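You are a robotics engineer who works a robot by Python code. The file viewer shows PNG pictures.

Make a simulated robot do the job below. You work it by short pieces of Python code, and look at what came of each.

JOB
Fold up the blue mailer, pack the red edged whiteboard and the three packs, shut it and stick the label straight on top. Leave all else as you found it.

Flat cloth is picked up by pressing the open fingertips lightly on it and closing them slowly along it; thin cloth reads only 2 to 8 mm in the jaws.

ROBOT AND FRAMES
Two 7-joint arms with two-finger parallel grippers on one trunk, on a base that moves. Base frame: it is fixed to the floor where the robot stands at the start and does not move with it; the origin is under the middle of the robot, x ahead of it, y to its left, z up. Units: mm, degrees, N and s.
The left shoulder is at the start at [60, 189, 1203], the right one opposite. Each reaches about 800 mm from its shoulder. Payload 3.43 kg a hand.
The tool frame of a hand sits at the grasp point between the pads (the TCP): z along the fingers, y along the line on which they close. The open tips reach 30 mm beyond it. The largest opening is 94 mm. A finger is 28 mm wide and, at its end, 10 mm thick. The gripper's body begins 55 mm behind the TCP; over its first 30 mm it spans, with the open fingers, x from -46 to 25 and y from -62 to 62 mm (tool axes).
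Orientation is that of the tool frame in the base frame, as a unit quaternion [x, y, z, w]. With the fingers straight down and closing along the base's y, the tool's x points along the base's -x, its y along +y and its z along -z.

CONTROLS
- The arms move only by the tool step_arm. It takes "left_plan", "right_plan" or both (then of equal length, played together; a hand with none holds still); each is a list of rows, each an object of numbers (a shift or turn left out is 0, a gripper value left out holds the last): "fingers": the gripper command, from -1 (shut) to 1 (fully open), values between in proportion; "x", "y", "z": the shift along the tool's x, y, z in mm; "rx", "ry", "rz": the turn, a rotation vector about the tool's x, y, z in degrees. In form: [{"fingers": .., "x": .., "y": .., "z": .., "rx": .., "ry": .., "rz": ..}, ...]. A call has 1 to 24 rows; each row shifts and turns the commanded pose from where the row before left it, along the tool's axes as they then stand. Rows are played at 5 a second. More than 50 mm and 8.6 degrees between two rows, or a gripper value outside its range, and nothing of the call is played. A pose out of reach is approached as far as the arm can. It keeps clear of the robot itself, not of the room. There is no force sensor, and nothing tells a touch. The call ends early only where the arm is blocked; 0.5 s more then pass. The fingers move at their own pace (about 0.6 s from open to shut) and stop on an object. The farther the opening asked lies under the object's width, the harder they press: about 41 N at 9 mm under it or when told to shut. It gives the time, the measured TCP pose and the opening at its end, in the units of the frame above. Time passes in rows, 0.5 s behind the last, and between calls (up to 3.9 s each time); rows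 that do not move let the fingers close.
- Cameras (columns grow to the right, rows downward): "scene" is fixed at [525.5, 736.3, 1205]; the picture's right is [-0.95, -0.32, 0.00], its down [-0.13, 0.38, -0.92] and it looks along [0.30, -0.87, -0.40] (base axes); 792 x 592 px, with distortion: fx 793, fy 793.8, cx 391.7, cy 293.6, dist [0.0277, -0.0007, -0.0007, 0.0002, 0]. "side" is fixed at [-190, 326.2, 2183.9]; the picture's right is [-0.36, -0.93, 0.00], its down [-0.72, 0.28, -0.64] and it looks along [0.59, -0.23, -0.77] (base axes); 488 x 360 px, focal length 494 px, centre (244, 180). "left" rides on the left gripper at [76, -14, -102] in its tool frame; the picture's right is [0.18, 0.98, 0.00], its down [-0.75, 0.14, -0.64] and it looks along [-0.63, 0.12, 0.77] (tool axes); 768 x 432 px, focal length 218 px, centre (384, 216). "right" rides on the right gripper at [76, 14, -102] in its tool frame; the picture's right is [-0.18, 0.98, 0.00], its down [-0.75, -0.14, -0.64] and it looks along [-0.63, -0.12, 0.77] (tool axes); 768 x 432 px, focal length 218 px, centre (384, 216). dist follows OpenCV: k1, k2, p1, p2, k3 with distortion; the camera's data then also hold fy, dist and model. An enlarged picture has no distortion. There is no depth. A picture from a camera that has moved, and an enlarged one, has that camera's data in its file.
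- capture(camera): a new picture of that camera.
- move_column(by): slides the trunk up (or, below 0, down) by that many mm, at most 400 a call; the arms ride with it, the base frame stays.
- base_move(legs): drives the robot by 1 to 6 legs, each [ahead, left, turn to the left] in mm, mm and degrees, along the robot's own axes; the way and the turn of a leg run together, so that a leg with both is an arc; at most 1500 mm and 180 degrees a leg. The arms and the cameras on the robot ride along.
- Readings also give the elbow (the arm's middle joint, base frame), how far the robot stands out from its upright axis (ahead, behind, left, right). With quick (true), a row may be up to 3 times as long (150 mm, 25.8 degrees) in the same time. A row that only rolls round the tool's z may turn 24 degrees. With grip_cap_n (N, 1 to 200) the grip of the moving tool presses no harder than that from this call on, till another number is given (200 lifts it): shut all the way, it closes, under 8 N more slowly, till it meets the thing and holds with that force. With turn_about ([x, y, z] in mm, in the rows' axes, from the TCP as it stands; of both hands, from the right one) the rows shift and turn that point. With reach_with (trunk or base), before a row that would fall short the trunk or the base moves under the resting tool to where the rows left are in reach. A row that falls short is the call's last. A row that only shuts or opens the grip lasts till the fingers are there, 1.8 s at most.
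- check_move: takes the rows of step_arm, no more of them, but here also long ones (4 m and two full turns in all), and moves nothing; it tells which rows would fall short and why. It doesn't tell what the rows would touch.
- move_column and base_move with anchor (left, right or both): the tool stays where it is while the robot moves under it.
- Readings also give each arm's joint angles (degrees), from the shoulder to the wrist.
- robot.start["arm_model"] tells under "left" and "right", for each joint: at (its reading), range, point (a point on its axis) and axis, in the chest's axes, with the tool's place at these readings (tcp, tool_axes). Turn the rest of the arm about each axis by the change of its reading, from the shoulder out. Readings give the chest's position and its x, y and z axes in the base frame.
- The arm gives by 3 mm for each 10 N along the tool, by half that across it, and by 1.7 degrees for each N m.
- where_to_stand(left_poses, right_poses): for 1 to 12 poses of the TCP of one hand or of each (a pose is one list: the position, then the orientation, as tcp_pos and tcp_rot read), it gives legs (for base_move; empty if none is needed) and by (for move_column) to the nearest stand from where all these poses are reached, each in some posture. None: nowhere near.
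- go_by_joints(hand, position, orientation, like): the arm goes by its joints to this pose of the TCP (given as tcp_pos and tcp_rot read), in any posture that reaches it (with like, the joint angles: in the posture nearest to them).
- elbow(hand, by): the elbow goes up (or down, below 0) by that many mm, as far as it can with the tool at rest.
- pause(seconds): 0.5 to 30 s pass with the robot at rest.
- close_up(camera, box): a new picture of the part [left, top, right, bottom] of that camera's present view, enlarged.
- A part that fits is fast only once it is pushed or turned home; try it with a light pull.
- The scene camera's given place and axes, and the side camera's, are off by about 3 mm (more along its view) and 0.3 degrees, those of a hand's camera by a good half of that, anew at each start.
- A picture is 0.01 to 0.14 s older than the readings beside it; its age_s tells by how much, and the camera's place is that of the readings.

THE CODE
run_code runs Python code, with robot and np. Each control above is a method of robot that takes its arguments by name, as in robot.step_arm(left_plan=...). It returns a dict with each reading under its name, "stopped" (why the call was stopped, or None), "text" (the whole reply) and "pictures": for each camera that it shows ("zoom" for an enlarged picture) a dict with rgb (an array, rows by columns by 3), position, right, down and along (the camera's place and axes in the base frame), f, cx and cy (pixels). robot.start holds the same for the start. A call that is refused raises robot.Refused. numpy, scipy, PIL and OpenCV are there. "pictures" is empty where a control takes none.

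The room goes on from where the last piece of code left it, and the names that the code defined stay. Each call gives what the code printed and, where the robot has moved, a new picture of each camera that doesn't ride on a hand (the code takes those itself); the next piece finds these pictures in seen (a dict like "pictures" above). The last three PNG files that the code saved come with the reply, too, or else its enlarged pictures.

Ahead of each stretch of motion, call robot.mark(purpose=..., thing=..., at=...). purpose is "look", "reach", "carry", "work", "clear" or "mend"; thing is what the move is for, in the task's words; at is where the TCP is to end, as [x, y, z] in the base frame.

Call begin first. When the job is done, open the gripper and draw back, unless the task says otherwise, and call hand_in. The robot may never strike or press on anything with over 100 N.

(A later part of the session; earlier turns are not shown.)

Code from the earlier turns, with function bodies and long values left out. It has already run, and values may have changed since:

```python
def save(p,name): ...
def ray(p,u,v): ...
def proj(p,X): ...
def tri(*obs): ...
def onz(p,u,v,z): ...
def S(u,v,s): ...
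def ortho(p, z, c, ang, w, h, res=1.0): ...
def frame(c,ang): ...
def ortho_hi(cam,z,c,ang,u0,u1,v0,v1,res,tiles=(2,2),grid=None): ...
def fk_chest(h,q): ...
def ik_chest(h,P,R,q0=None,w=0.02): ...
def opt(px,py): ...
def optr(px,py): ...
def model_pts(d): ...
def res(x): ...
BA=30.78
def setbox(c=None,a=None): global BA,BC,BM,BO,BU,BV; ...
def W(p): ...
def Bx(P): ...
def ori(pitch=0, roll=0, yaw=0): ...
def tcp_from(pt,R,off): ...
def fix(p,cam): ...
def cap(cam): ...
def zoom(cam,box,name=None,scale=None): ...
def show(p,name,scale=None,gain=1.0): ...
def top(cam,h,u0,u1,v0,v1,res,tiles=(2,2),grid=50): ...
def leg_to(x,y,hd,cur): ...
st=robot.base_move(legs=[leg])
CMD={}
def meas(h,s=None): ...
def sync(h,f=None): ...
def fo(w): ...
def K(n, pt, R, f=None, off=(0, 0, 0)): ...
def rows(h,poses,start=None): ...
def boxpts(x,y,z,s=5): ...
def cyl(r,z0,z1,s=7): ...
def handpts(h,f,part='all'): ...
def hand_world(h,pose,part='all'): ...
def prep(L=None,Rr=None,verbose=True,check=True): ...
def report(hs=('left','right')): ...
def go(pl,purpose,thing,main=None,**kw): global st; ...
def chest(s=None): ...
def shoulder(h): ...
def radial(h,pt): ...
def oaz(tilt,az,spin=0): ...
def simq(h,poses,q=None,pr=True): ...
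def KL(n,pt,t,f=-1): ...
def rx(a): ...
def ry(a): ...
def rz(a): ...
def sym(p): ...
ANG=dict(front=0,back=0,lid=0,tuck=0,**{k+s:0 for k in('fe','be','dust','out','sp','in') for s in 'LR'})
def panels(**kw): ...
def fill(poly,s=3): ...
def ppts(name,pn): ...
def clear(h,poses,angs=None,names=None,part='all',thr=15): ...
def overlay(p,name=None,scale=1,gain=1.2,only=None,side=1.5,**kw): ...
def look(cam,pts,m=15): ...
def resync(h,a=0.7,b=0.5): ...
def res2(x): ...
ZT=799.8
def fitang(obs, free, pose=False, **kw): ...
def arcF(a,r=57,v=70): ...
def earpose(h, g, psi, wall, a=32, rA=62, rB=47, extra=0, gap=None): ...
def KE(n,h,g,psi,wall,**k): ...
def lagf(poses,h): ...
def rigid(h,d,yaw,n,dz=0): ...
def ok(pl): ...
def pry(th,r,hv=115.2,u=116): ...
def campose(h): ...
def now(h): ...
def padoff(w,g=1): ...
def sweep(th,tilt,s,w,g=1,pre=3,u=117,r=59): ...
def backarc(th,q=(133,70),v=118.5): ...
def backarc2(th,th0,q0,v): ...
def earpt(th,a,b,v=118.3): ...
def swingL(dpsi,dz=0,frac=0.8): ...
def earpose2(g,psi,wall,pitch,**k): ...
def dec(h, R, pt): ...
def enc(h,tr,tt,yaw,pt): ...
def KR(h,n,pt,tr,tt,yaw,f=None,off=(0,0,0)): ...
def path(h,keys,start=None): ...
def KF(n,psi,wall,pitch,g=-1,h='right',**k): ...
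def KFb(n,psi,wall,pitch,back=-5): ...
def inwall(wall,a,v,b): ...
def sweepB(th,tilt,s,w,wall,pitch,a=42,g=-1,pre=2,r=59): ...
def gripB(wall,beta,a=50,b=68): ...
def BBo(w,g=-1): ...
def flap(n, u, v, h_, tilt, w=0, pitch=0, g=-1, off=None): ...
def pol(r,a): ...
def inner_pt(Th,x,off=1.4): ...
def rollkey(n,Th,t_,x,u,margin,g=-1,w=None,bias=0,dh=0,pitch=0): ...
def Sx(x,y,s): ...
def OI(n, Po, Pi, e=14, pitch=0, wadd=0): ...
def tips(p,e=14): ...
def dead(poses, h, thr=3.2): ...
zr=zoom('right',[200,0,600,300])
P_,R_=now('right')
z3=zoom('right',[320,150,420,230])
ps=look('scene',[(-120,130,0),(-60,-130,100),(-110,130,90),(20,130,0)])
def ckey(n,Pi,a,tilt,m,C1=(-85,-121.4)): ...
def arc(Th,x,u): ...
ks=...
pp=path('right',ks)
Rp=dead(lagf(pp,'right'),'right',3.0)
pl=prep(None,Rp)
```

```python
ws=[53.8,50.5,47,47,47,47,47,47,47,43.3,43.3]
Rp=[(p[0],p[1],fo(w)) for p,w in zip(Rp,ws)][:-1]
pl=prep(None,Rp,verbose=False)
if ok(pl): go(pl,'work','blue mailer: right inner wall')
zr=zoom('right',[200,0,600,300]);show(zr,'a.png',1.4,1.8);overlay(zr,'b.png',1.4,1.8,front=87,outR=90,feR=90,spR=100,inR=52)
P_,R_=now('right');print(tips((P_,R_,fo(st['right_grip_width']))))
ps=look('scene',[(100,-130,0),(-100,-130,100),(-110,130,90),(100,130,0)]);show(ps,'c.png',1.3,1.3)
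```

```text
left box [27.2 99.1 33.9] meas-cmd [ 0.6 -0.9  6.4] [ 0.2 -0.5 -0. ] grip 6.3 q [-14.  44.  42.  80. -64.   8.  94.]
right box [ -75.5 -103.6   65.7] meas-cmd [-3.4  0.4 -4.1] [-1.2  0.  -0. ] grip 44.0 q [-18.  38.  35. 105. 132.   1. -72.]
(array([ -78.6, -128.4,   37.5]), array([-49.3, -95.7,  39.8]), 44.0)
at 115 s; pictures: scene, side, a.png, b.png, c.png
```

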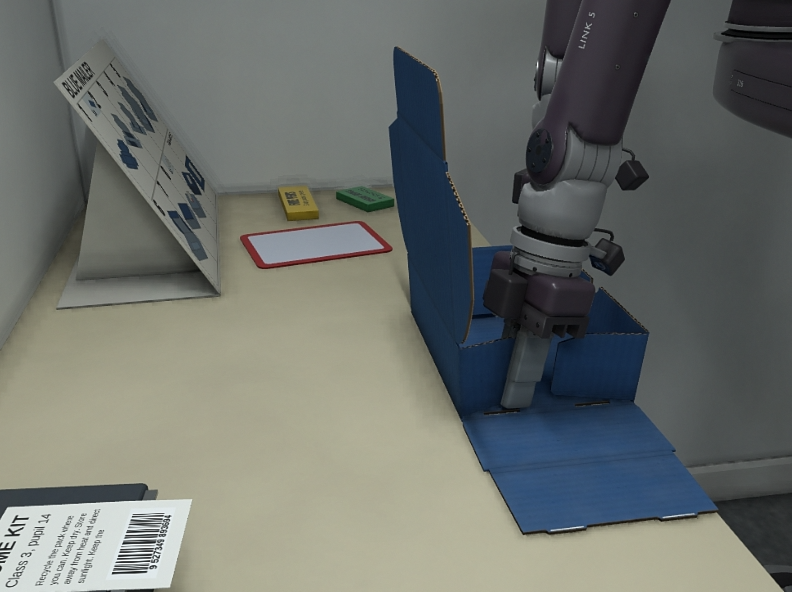

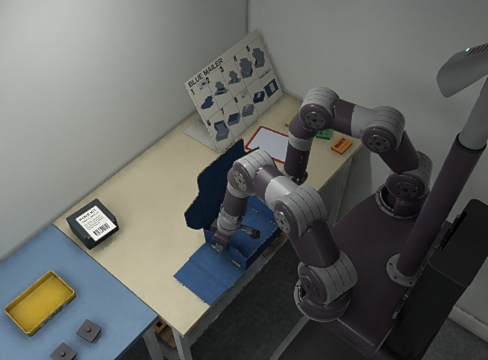

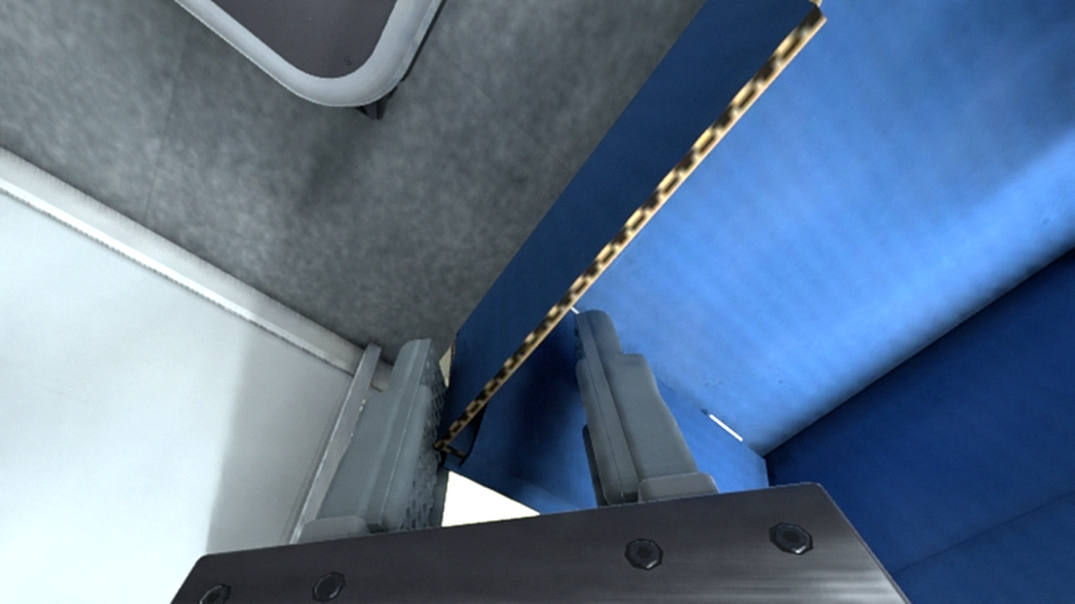

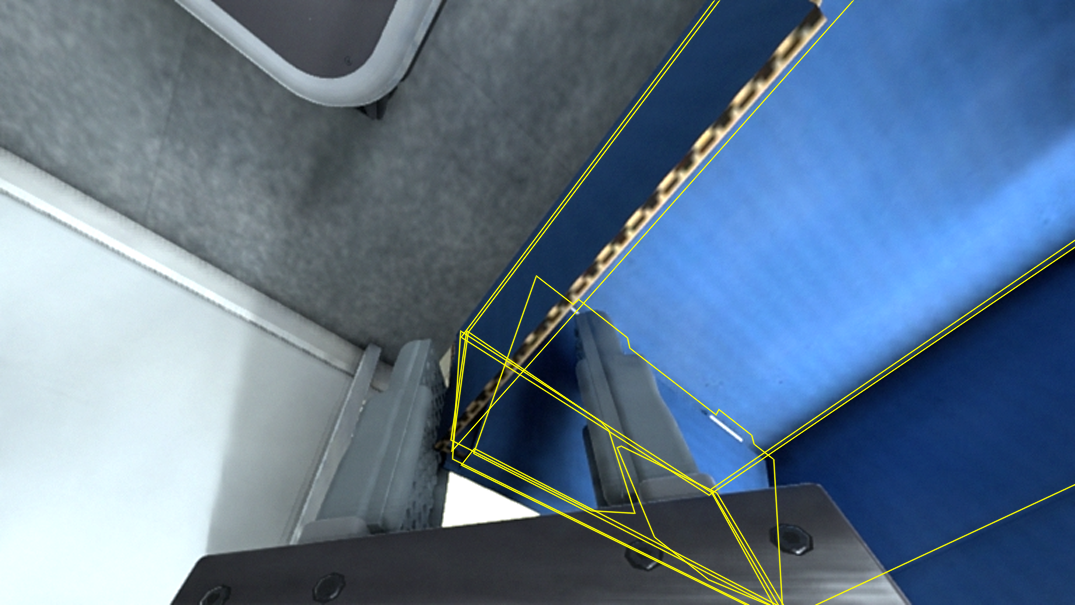

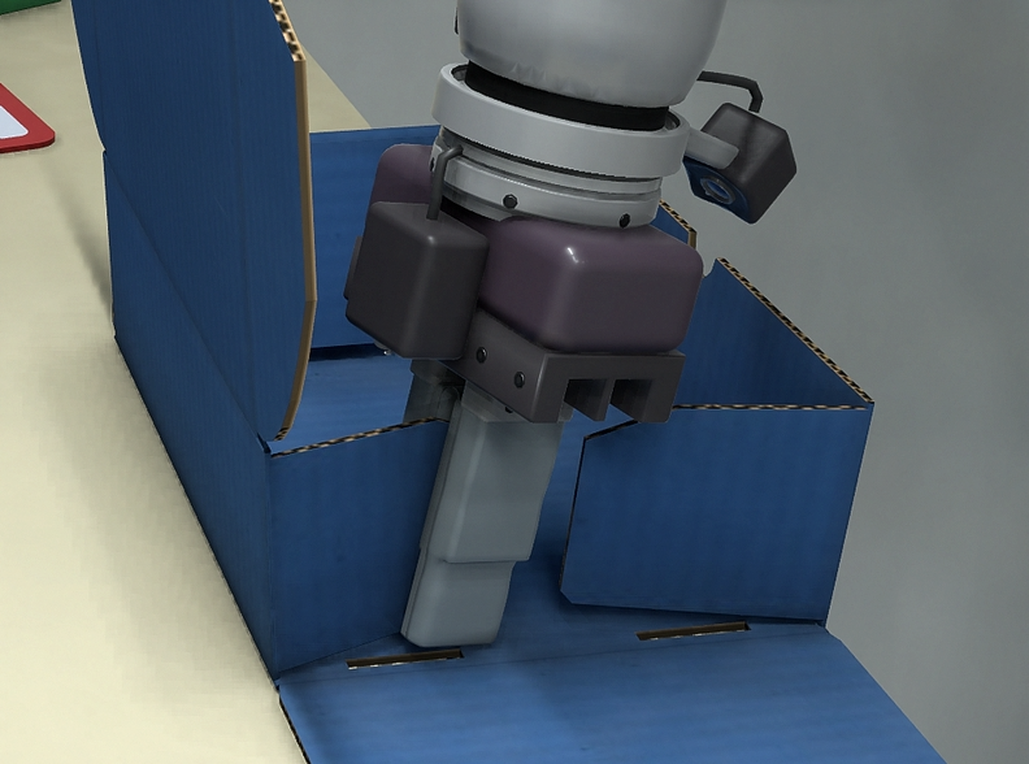

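```python
C1=(-86,-121.4)
ks=[ckey(2,(-46.5,-104,34),47.5,0,3,C1),ckey(2,(-47.5,-111.5,30),47,-3.5,3,C1)]
pp=path('right',ks)
for p in pp: print(tips(p))
Rp=lagf(pp,'right')
ws=[43.3,40,36.5,33,27,27]
Rp=Rp+[Rp[-1]]
Rp=[(p[0],p[1],fo(w)) for p,w in zip(Rp,ws)]
pl=prep(None,Rp)
if ok(pl): go(pl,'work','blue mailer: right inner wall, tabs')
print(st['text'][-400:])
zr=zoom('right',[260,80,560,260]);show(zr,'a.png',1.4,2.0);overlay(zr,'b.png',1.4,2.0,front=87,outR=90,feR=90,spR=90,inR=90,only=['outR','spR','inR','front'])
P_,R_=now('right');print(tips((P_,R_,fo(st['right_grip_width']))))
ps=look('scene',[(100,-130,0),(-60,-130,100),(-60,-80,90),(100,-80,0)]);show(ps,'c.png',1.3,1.5)
```

```text
(array([ -72.9, -129.1,   36.2]), array([-46.1, -99.5,  37.7]), 39.9)
(array([ -71.2, -130.9,   34. ]), array([ -46.5, -104. ,   34. ]), 36.5)
(array([ -70.7, -133.8,   32.8]), array([ -46.9, -108.1,   31.6]), 35.0)
(array([ -70.3, -135.9,   32. ]), array([ -47.5, -111.5,   30. ]), 33.4)
rows 6 hand gap min 54 at 3
right max step 4.0 mm 2.2 deg lowest body h 113
every row is in reach
left box [27.7 99.5 35. ] meas-cmd [ 1.1 -0.5  7.5] [-0.2 -0.5  0.7] grip 6.3 q [-14.  45.  41.  81. -64.   8.  94.]
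right box [ -69.2 -110.5   64.2] meas-cmd [-1.4  2.4  3.2] [ 1.  -1.4  0.7] grip 33.2 q [-18.  59.  -2. 123. 144.  -2. -85.]
8, 59.4, -2.4, 123.0, 144.2, -2.0, -84.9]
right_elbow: [626.0, -168.0, 1338.2]
right joints allow a turn about the tool's z of: [270.0, -90.0]
trunk travel left (down, up): [-775.0, 215.0]
robot x, y, heading: [282.9, -240.5, 28.3]
stands out: [492.0, 265.0, 268.0, 271.0]
chest position: [279.3, -239.4, 1201.1]
chest axes: [[0.88, 0.4751, 0.0023], [-0.4751, 0.88, -0.0002], [-0.0021, -0.0009, 1.0]]
(array([ -70. , -132.5,   35.5]), array([ -47.8, -107.9,   34.3]), 33.2)
at 117 s; pictures: scene, side, a.png, b.png, c.png
```

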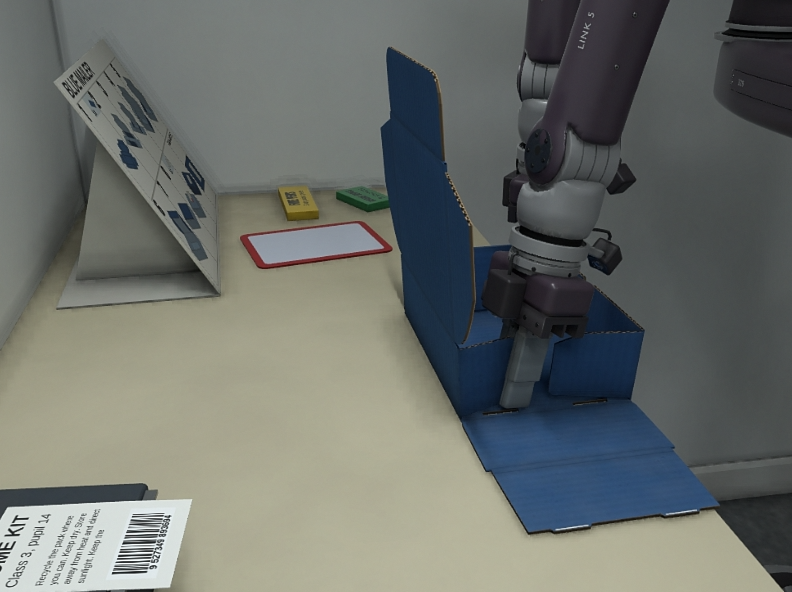

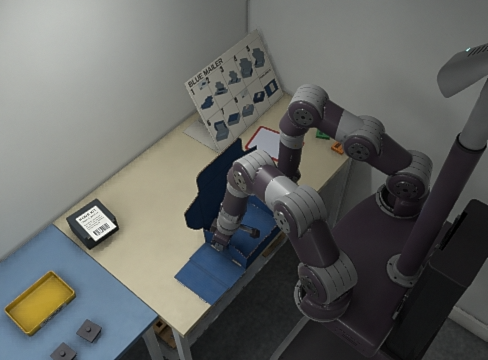

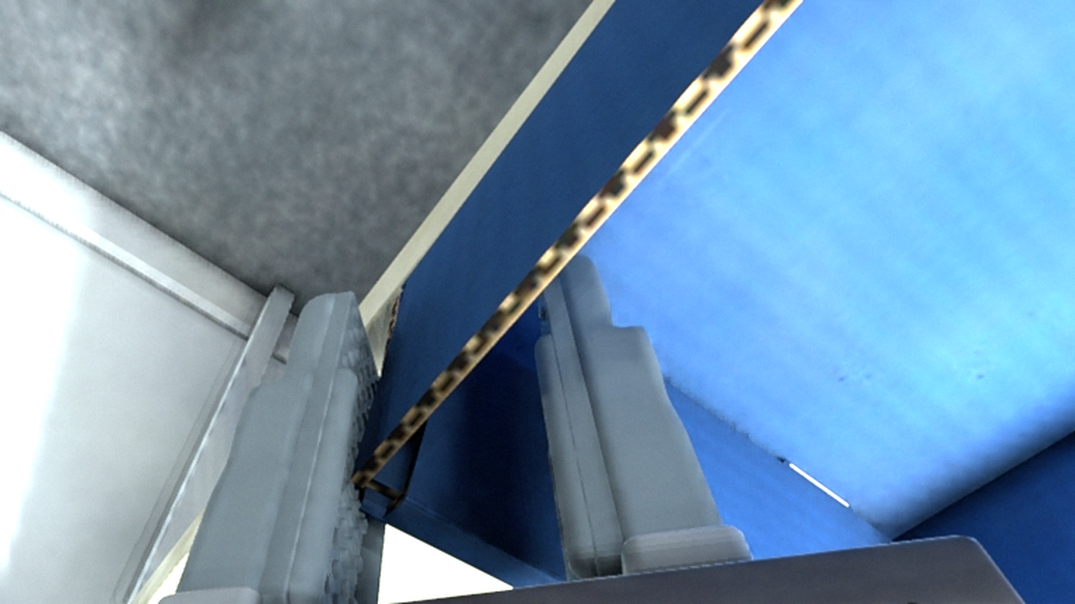

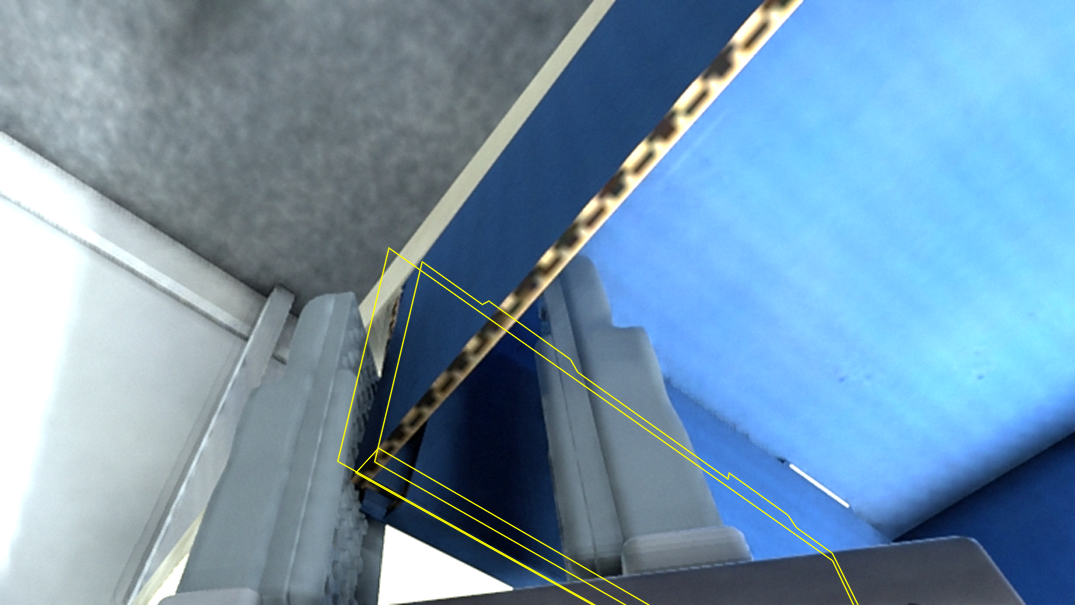

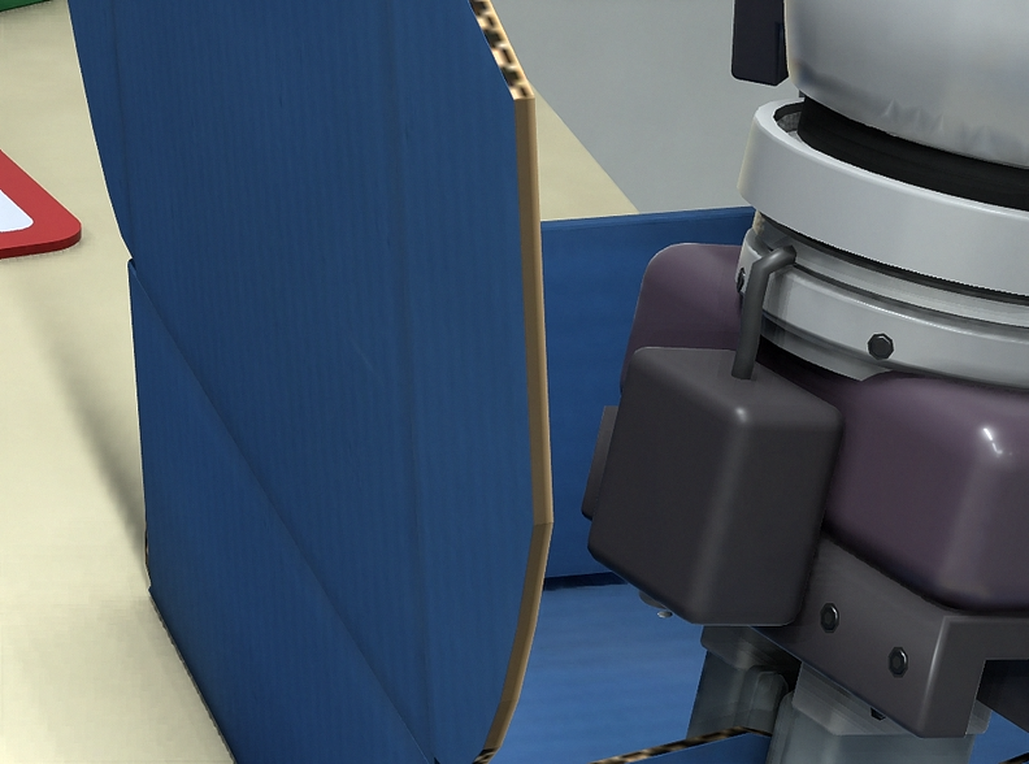

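```python
z4=zoom('right',[320,130,420,240]);show(z4,'a.png',1.4,2.4)
z5=zoom('right',[420,160,540,240]);show(z5,'b.png',1.4,1.8)
p1=look('scene',[(-120,-160,0),(120,-160,180),(-120,200,0),(120,200,180),(-120,-160,180),(120,200,0)]);overlay(p1,'c.png',1.5,front=87,outR=90,feR=90,spR=90,inR=80)
```

```text
at 117 s; pictures: a.png, b.png, c.png
```

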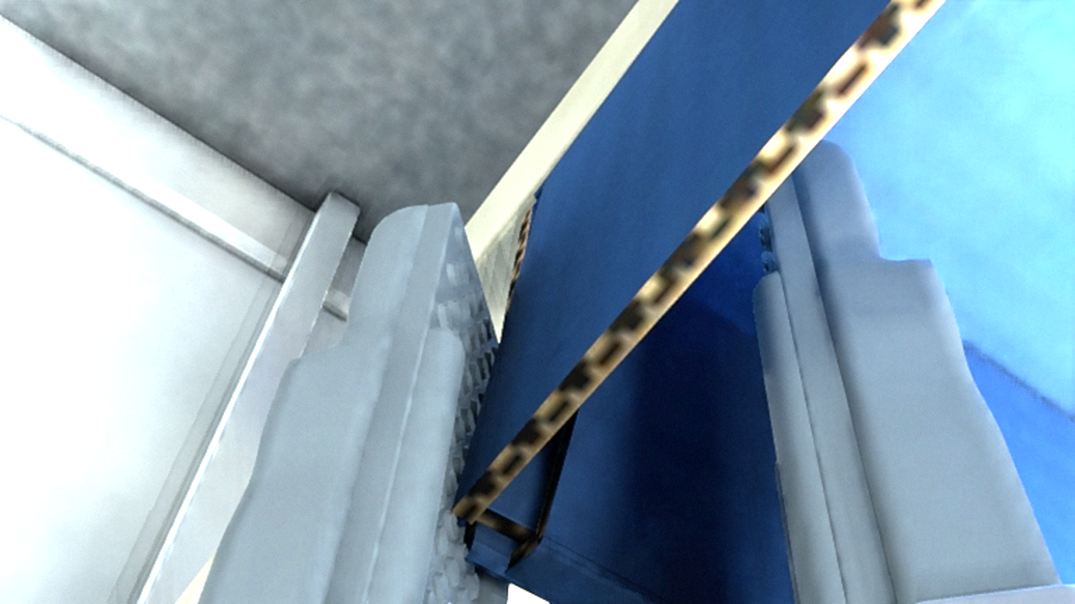

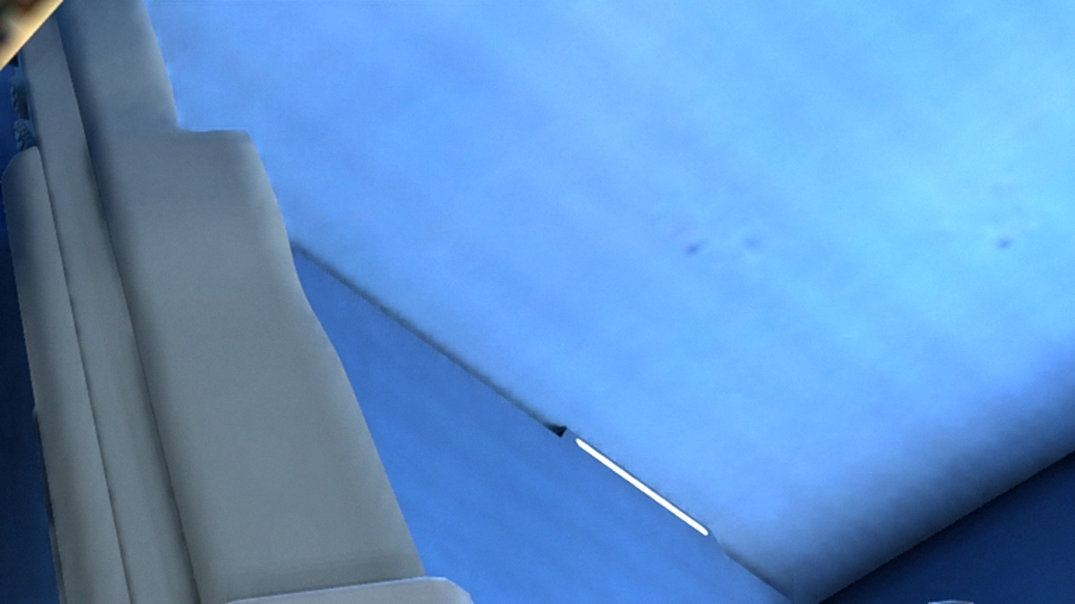

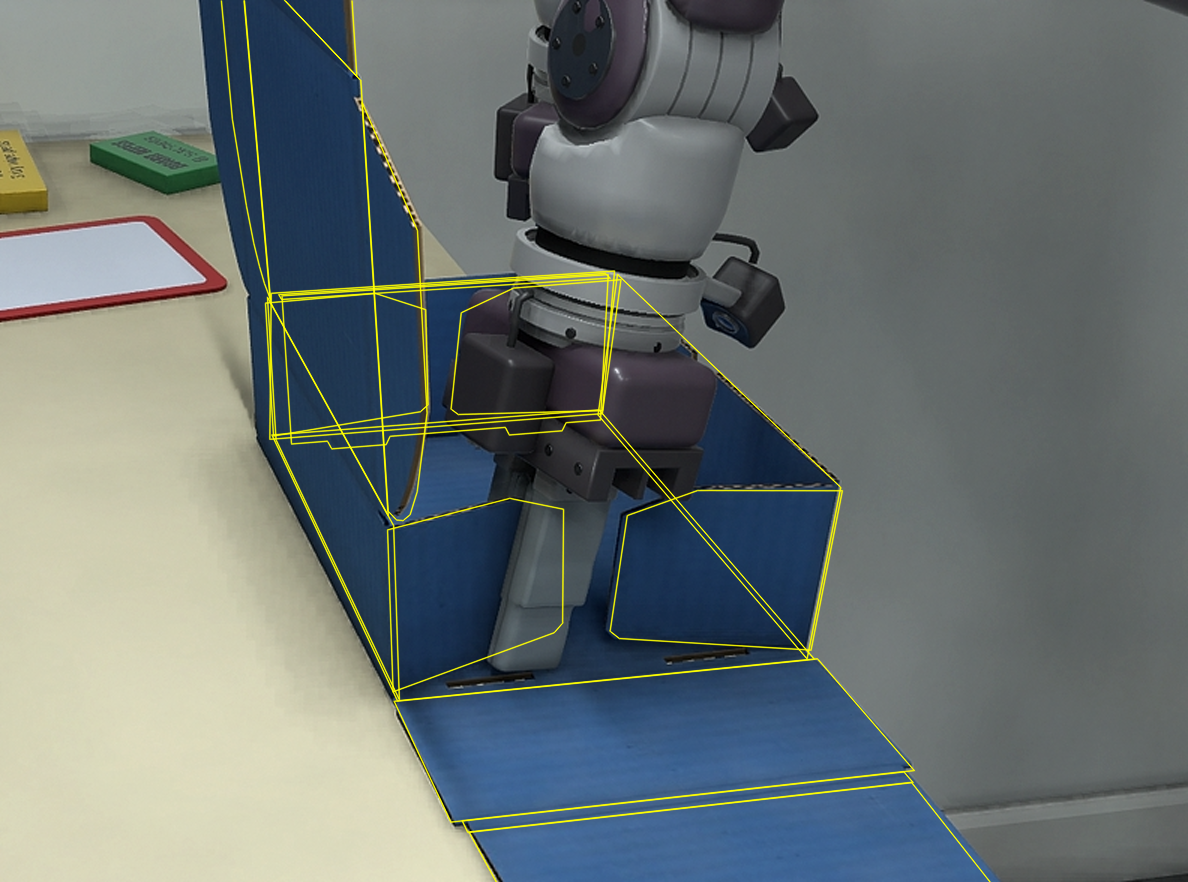

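```python
obs=[(z4,Sx(541,190,1.4),'base',(-85.1,-118,0)),(z4,Sx(461,512,1.4),'front',(74.7,-117.2,0)),
(z4,Sx(506,575,1.4),'outR',(-81,76,-1.4)),(z4,Sx(540,540,1.4),'inR',(-80.5,0,-1.4)),
(z5,Sx(567,427,1.4),'inR',(31,76.5,-1.4)),(z5,Sx(716,534,1.4),'inR',(58,76.5,-1.4)),
(p1,Sx(257,438,1.5),'base',(85.1,-118,-1)),(p1,Sx(452,824,1.5),'outL',(85,76,1.4)),(p1,Sx(916,769,1.5),'outL',(-85,76,1.4)),
(p1,Sx(840,486,1.5),'front',(74.7,117.2,0)),(p1,Sx(387,522,1.5),'back',(74.7,117.2,0)),(p1,Sx(359,97,1.5),'dustL',(156,0,0)),(p1,Sx(417,224,1.5),'dustL',(133,65,0))]
x=fitang(obs,['outR','spR','inR','front','back'],True,front=87,outR=90,spR=100,inR=65)
setbox(W((x[5],x[6],0))[:2],BA+x[7]);ANG.update(outR=x[0],spR=x[1],inR=x[2],front=x[3],back=x[4],feR=91)
pn=panels();k,o,R=pn['inR'];print('tab tip',(o+R@[45,76.5,0]).round(1),'crease2',o.round(1))
P_,R_=now('right');print(tips((P_,R_,fo(st['right_grip_width']))),tips((P_,R_,fo(st['right_grip_width'])),-14));print('cmd',tips(CMD['right']))
print(Bx(onz(z5,Sx(567,427,1.4),ZT+2.9)) if True else '')
overlay(z4,'a.png',1.4,2.2,only=['outR','spR','inR','front','feR'],side=-1.4);overlay(zr,'b.png',1.4,2,only=['outR','spR','inR','front','base'],side=-1.4)
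```

```text
{'outR': np.float64(90.5), 'spR': np.float64(69.5), 'inR': np.float64(100.7), 'front': np.float64(86.6), 'back': np.float64(86.7), 'du': np.float64(4.1), 'dv': np.float64(-1.9), 'dyaw': np.float64(1.5)} res mm [-0.1 -2.  -0.8 -0.5 -1.2 -0.6  0.5 -0.3  1.1  1.  -0.8 -0.5 -1.   2.2
  0.5 -0.7 -2.1 -2.2 -1.1 -1.6  0.4  1.5 -0.   1.9  0.6  2.1]
tab tip [  45.  -100.8    4.2] crease2 [   0.  -113.2   79.7]
(array([ -77.5, -128.6,   35.5]), array([ -54.6, -104.6,   34.3]), 33.2) (array([ -97.8, -109.3,   35.3]), array([-74.9, -85.3,  34.1]), 33.2)
cmd (array([ -75.6, -129.7,   31.8]), array([ -56.7, -110.5,   30.2]), 27.0)
Traceback (most recent call last):
  File "code89", line 10, in <module>
    print(Bx(onz(z5,Sx(567,427,1.4),ZT+2.9)) if True else '')
             ~~~^^^^^^^^^^^^^^^^^^^^^^^^^^^
TypeError: onz() missing 1 required positional argument: 'z'
at 117 s; pictures: none, as the robot has not moved
```

```python
Pc,Rc,f=CMD['right']
mid=Pc+Rc@np.array([-14,0,30]);print(Bx(mid))
tgt=W((-66,-122,35.3));Rp=[]
for s_ in (0.45,0.8,1,1):
    R=Rc@rz(5*s_)   # tool z points down: +5 deg is clockwise from above
    Rp.append((mid+(tgt-mid)*s_-R@np.array([-14,0,30]),R,-1))
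print(tips((Rp[-1][0],Rp[-1][1],fo(30))))
pl=prep(None,Rp)
if ok(pl): go(pl,'work','blue mailer: right inner wall, tabs')
zr=zoom('right',[260,80,560,260]);show(zr,'a.png',1.4,2.0);overlay(zr,'b.png',1.4,2.0,front=87,outR=90,feR=90,spR=90,inR=90,only=['outR','spR','inR','front','base'],side=-1.4)
P_,R_=now('right');print(tips((P_,R_,fo(st['right_grip_width']))));print([k for k in st.keys()])
ps=look('scene',[(100,-130,0),(-60,-130,100),(-60,-80,90),(100,-80,0)]);show(ps,'c.png',1.3,1.5)
```

```text
[ -66.16497962 -120.08691012   31.02055892]
(array([ -77.4, -131.7,   36.2]), array([ -54.6, -112.3,   34.4]), 30.0)
rows 4 hand gap min 49 at 2
right max step 2.0 mm 2.2 deg lowest body h 115
every row is in reach
left box [ 26.6 101.2  35. ] meas-cmd [ 1.4 -0.1  7.5] [-0.2 -0.4  0.8] grip 6.4 q [-14.  45.  41.  81. -64.   8.  94.]
right box [ -78.  -109.4   62.4] meas-cmd [-4.2  0.6 -2.8] [ 1.  -0.5  1. ] grip 23.7 q [-17.  61.  -4. 124. 153.  -2. -89.]
(array([ -77.5, -129.2,   34.8]), array([ -59.8, -113.5,   33.8]), 23.7)
['stopped', 'text', 'time_s', 'left_tcp_pos', 'left_tcp_rot', 'left_grip_width', 'left_joint angles', 'left_elbow', 'right_tcp_pos', 'right_tcp_rot', 'right_grip_width', 'right_joint angles', 'right_elbow', "right joints allow a turn about the tool's z of", 'trunk travel left (down, up)', 'robot x, y, heading', 'stands out', 'chest position', 'chest axes', 'pictures']
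at 118 s; pictures: scene, side, a.png, b.png, c.png
```

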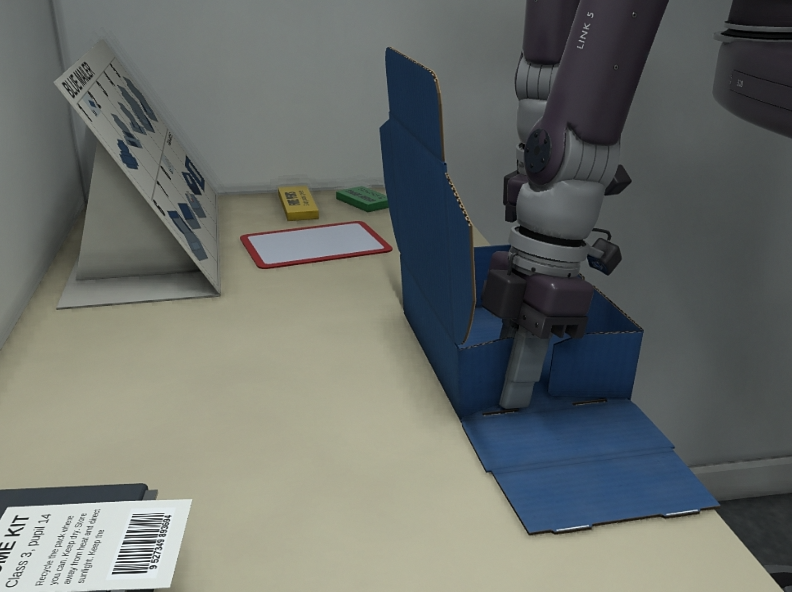

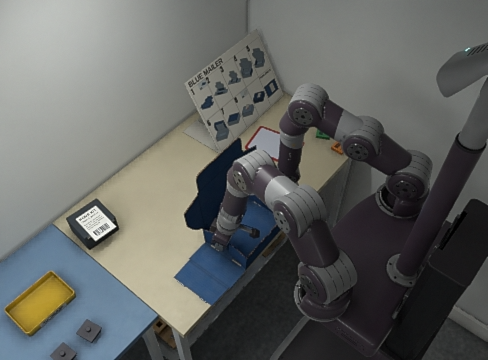

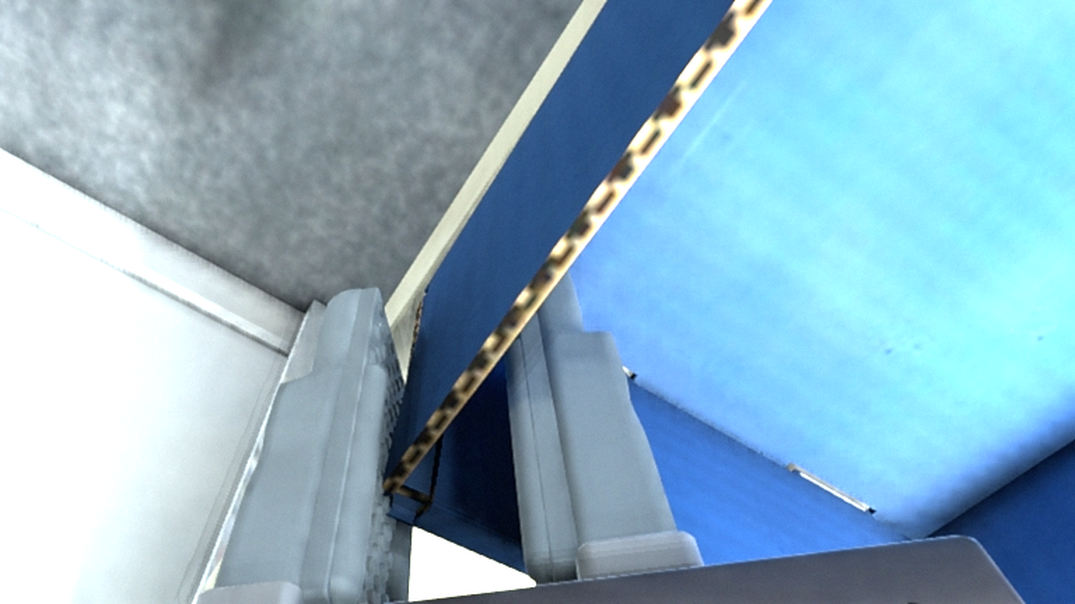

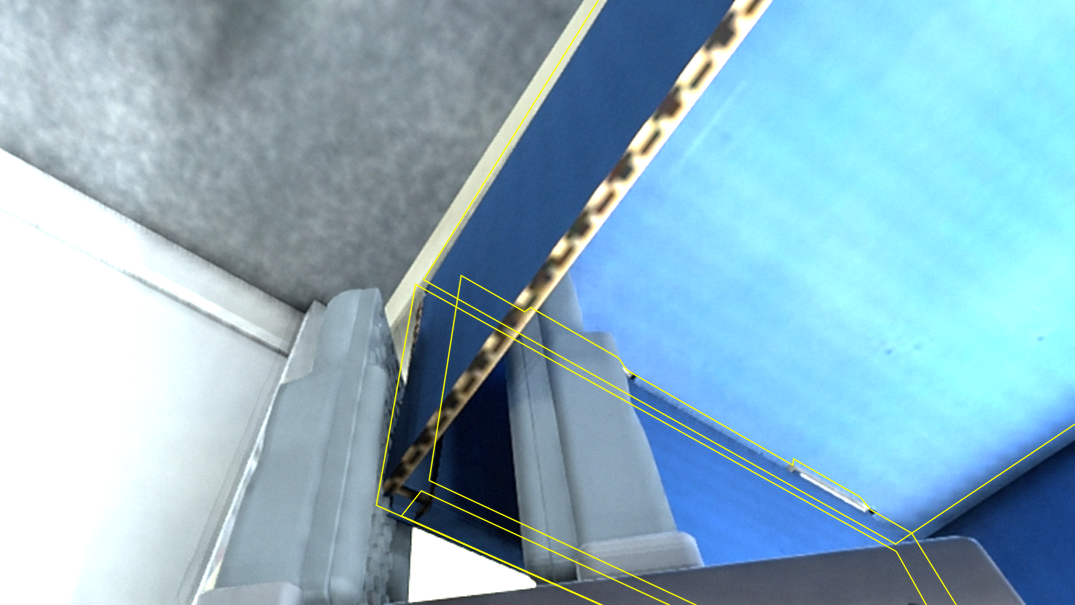

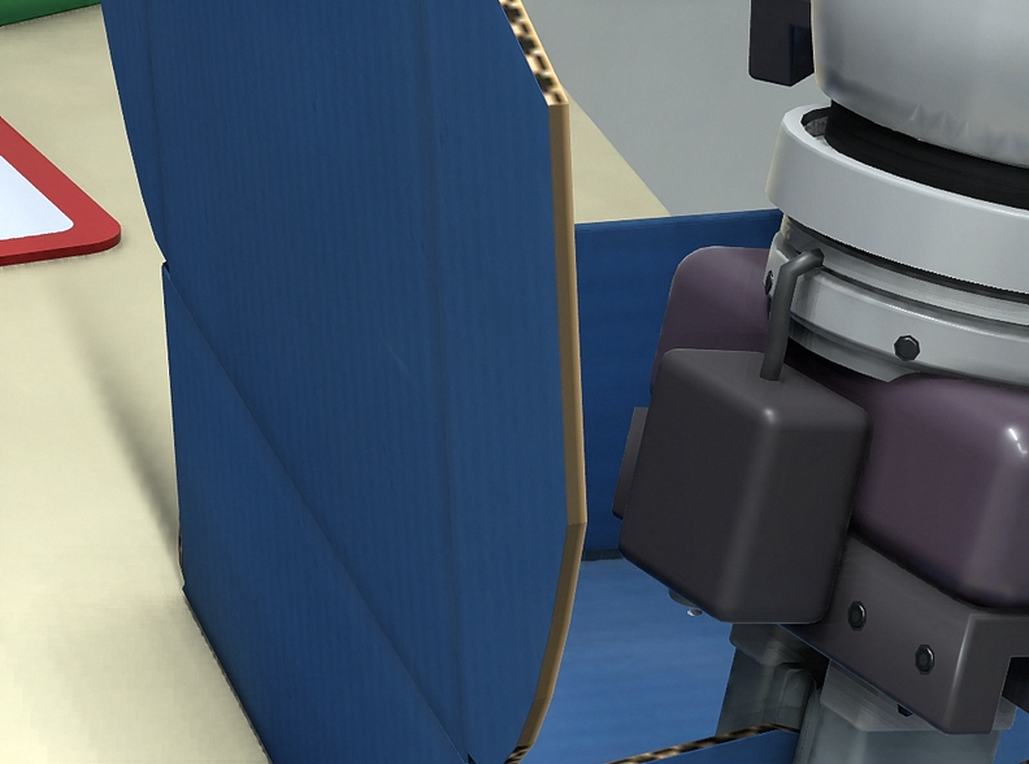

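```python
z5=zoom('right',[465,195,520,245]);show(z5,'a.png',1.4,1.6)
z6=zoom('right',[340,200,410,250]);show(z6,'b.png',1.4,2.6)
z7=look('left',[(-84,-114,0),(84,-114,0),(84,-114,80),(-84,-114,80)],5);show(z7,'c.png',1.4,2.0)
print(st['text'])
```

```text
time_s: 117.7
left_tcp_pos: [628.7, 80.4, 834.8]
left_tcp_rot: [-0.384, 0.917, 0.046, 0.095]
left_grip_width: 6.4
left_joint angles: [-13.8, 44.6, 41.3, 80.8, -63.7, 7.6, 93.8]
left_elbow: [507.7, 23.8, 1285.2]
right_tcp_pos: [646.0, -154.1, 862.2]
right_tcp_rot: [0.155, 0.988, -0.021, -0.004]
right_grip_width: 23.7
right_joint angles: [-17.3, 60.6, -4.5, 124.3, 152.6, -2.2, -88.9]
right_elbow: [627.3, -173.8, 1339.9]
right joints allow a turn about the tool's z of: [270.0, -90.0]
trunk travel left (down, up): [-775.0, 215.0]
robot x, y, heading: [282.9, -240.5, 28.3]
stands out: [493.0, 265.0, 268.0, 271.0]
chest position: [281.5, -239.3, 1200.3]
chest axes: [[0.8799, 0.4752, 0.0016], [-0.4752, 0.8799, 0.0003], [-0.0013, -0.001, 1.0]]
at 118 s; pictures: a.png, b.png, c.png
```

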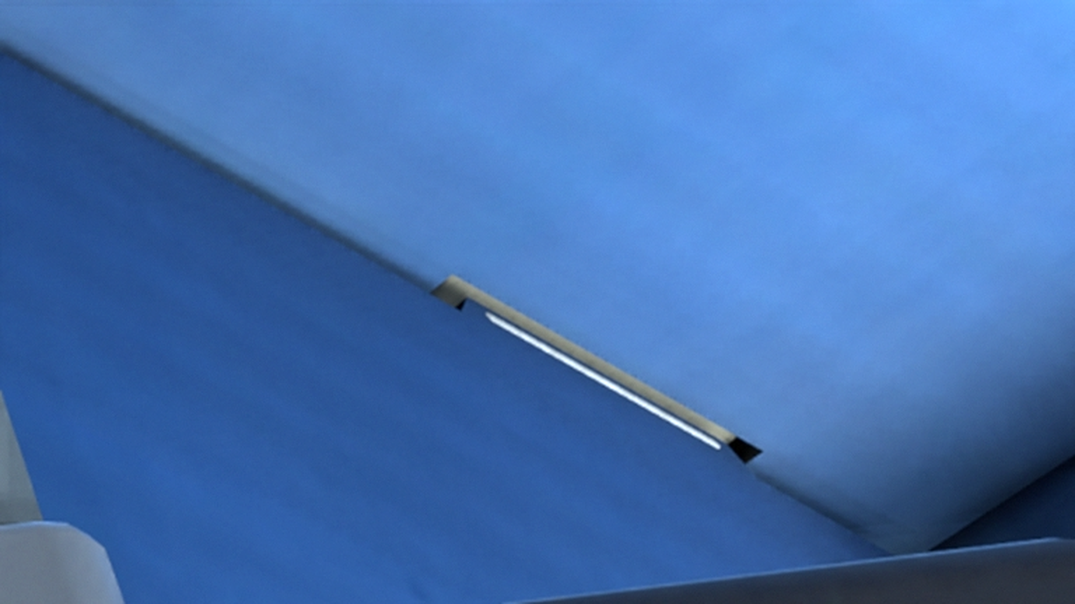

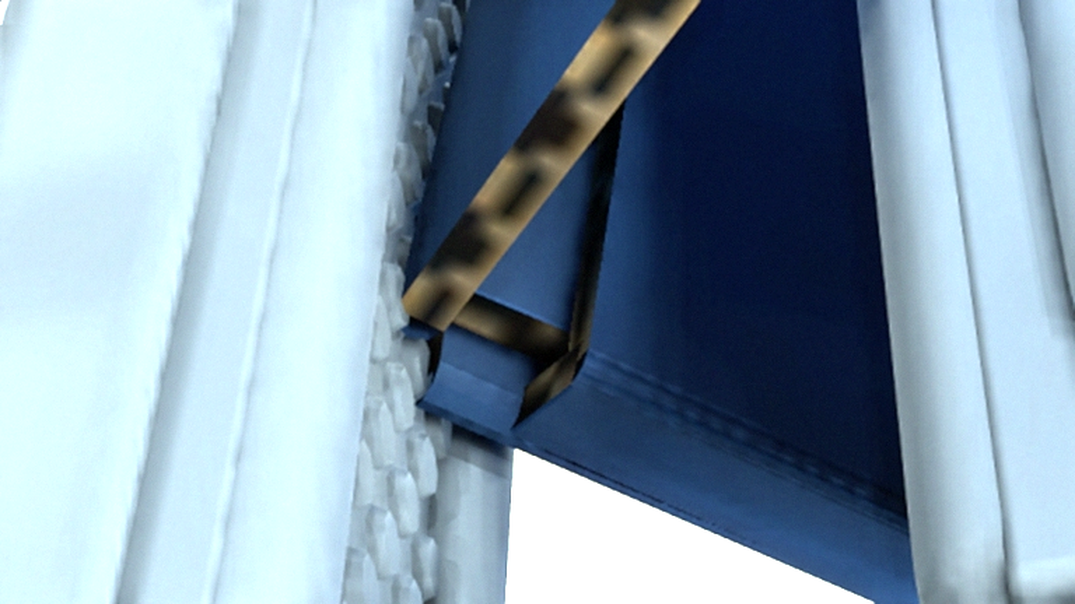

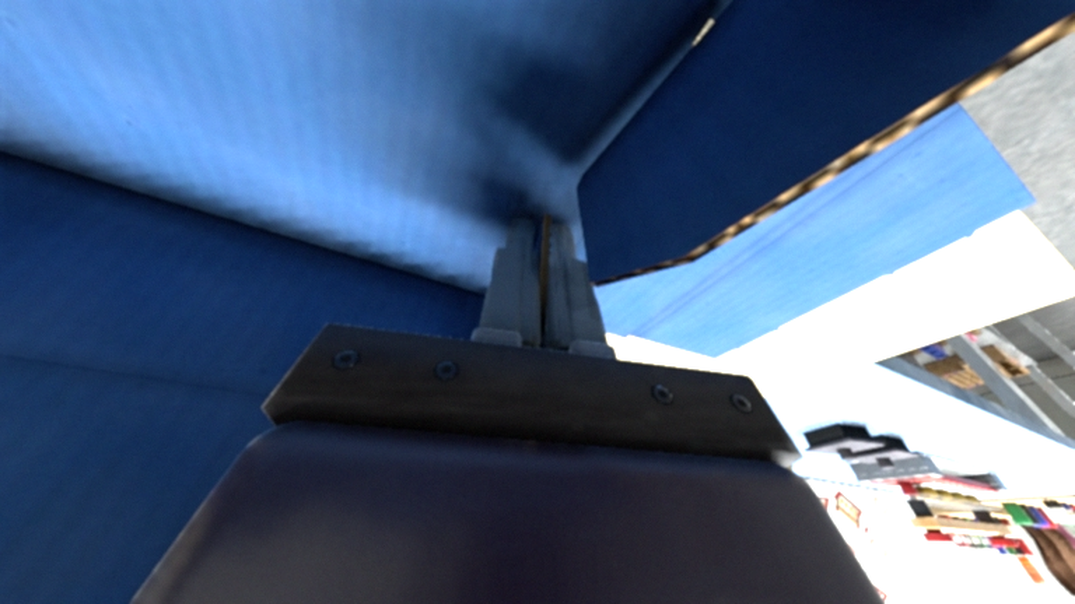

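```python
Pc,Rc,f=CMD['right']
Rp=[(Pc+BM@np.array([-2.5*min(1,s_*2),0,-14*s_]),Rc,-1) for s_ in (0.25,0.5,0.78,1)]
pl=prep(None,Rp,verbose=False)
if ok(pl): go(pl,'work','blue mailer: right tabs into slots',grip_cap_n=18)
zr=zoom('right',[300,120,560,270]);show(zr,'a.png',1.4,2.0)
z5=zoom('right',[465,195,535,255]);show(z5,'b.png',1.4,1.6)
P_,R_=now('right');print(tips((P_,R_,fo(st['right_grip_width']))));print([k for k in st.keys()][-4:])
ps=look('scene',[(100,-130,0),(-60,-130,100),(-60,-80,90),(100,-80,0)]);show(ps,'c.png',1.3,1.5)
```

```text
left box [ 25.5 101.5  34.7] meas-cmd [0.3 0.2 7.2] [-0.2 -0.4  0.8] grip 6.4 q [-14.  45.  41.  81. -64.   8.  94.]
right box [ -79.6 -108.6   55.7] meas-cmd [-3.3  1.4  4.5] [ 0.1 -0.5  0.1] grip 23.4 q [-18.  59.   1. 120. 142.  -3. -76.]
(array([ -80.8, -128.2,   28.8]), array([ -63.1, -112.9,   27.5]), 23.4)
['stands out', 'chest position', 'chest axes', 'pictures']
at 119 s; pictures: scene, side, a.png, b.png, c.png
```

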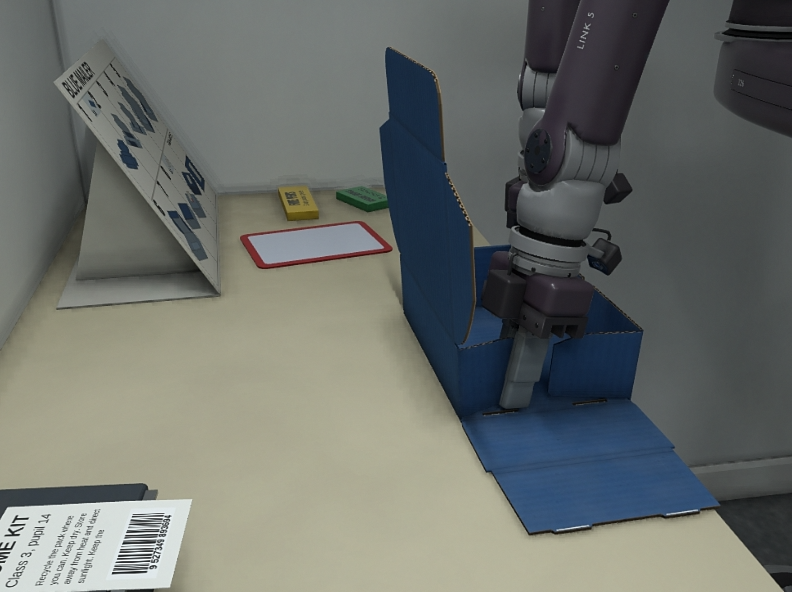

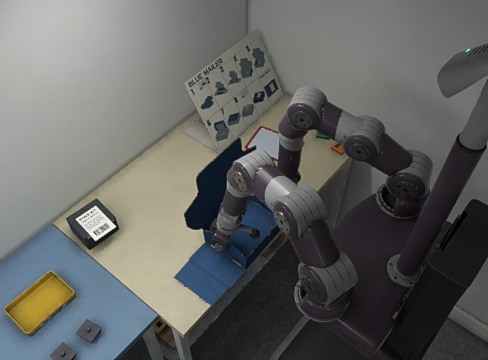

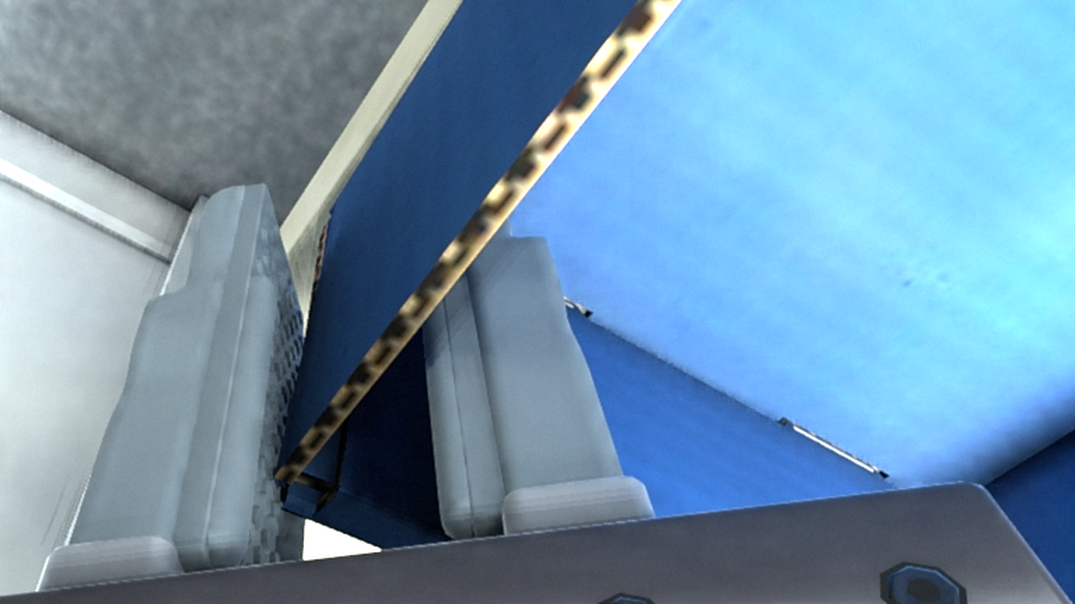

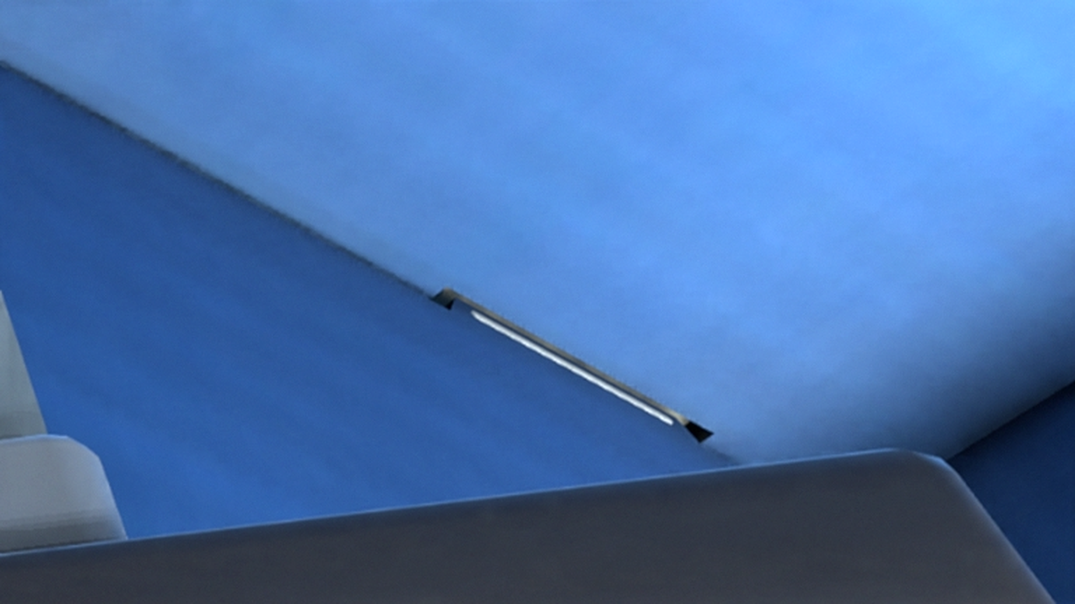

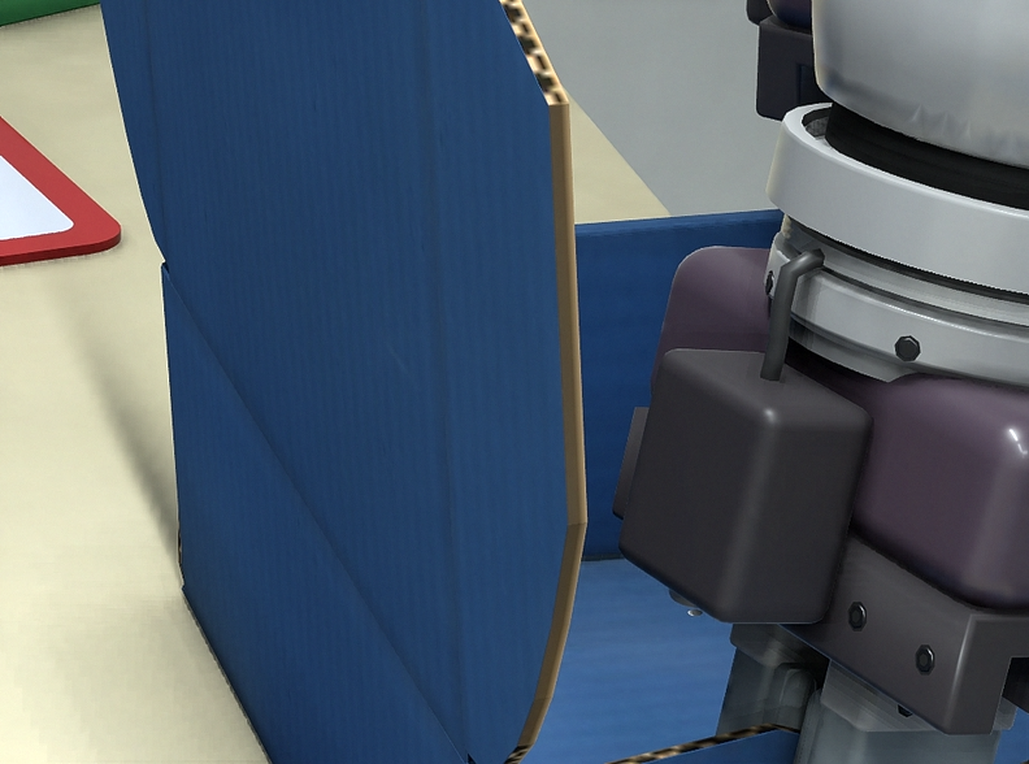

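```python
q=proj(cap('scene'),W((10,-112,3)));print(q)
za=zoom('scene',[q[0]-40,q[1]-25,q[0]+40,q[1]+25]);show(za,'a.png',1.3,2.2)
zb=zoom('right',[478,213,518,245]);show(zb,'b.png',1.4,1.8)
zc=zoom('right',[355,225,405,262]);show(zc,'c.png',1.4,3)
print(za['f'],za['rgb'].shape,zb['f'])
```

```text
[466.38274321 308.89544909]
7856.8 (588, 792, 3) 2944.5
at 119 s; pictures: a.png, b.png, c.png
```

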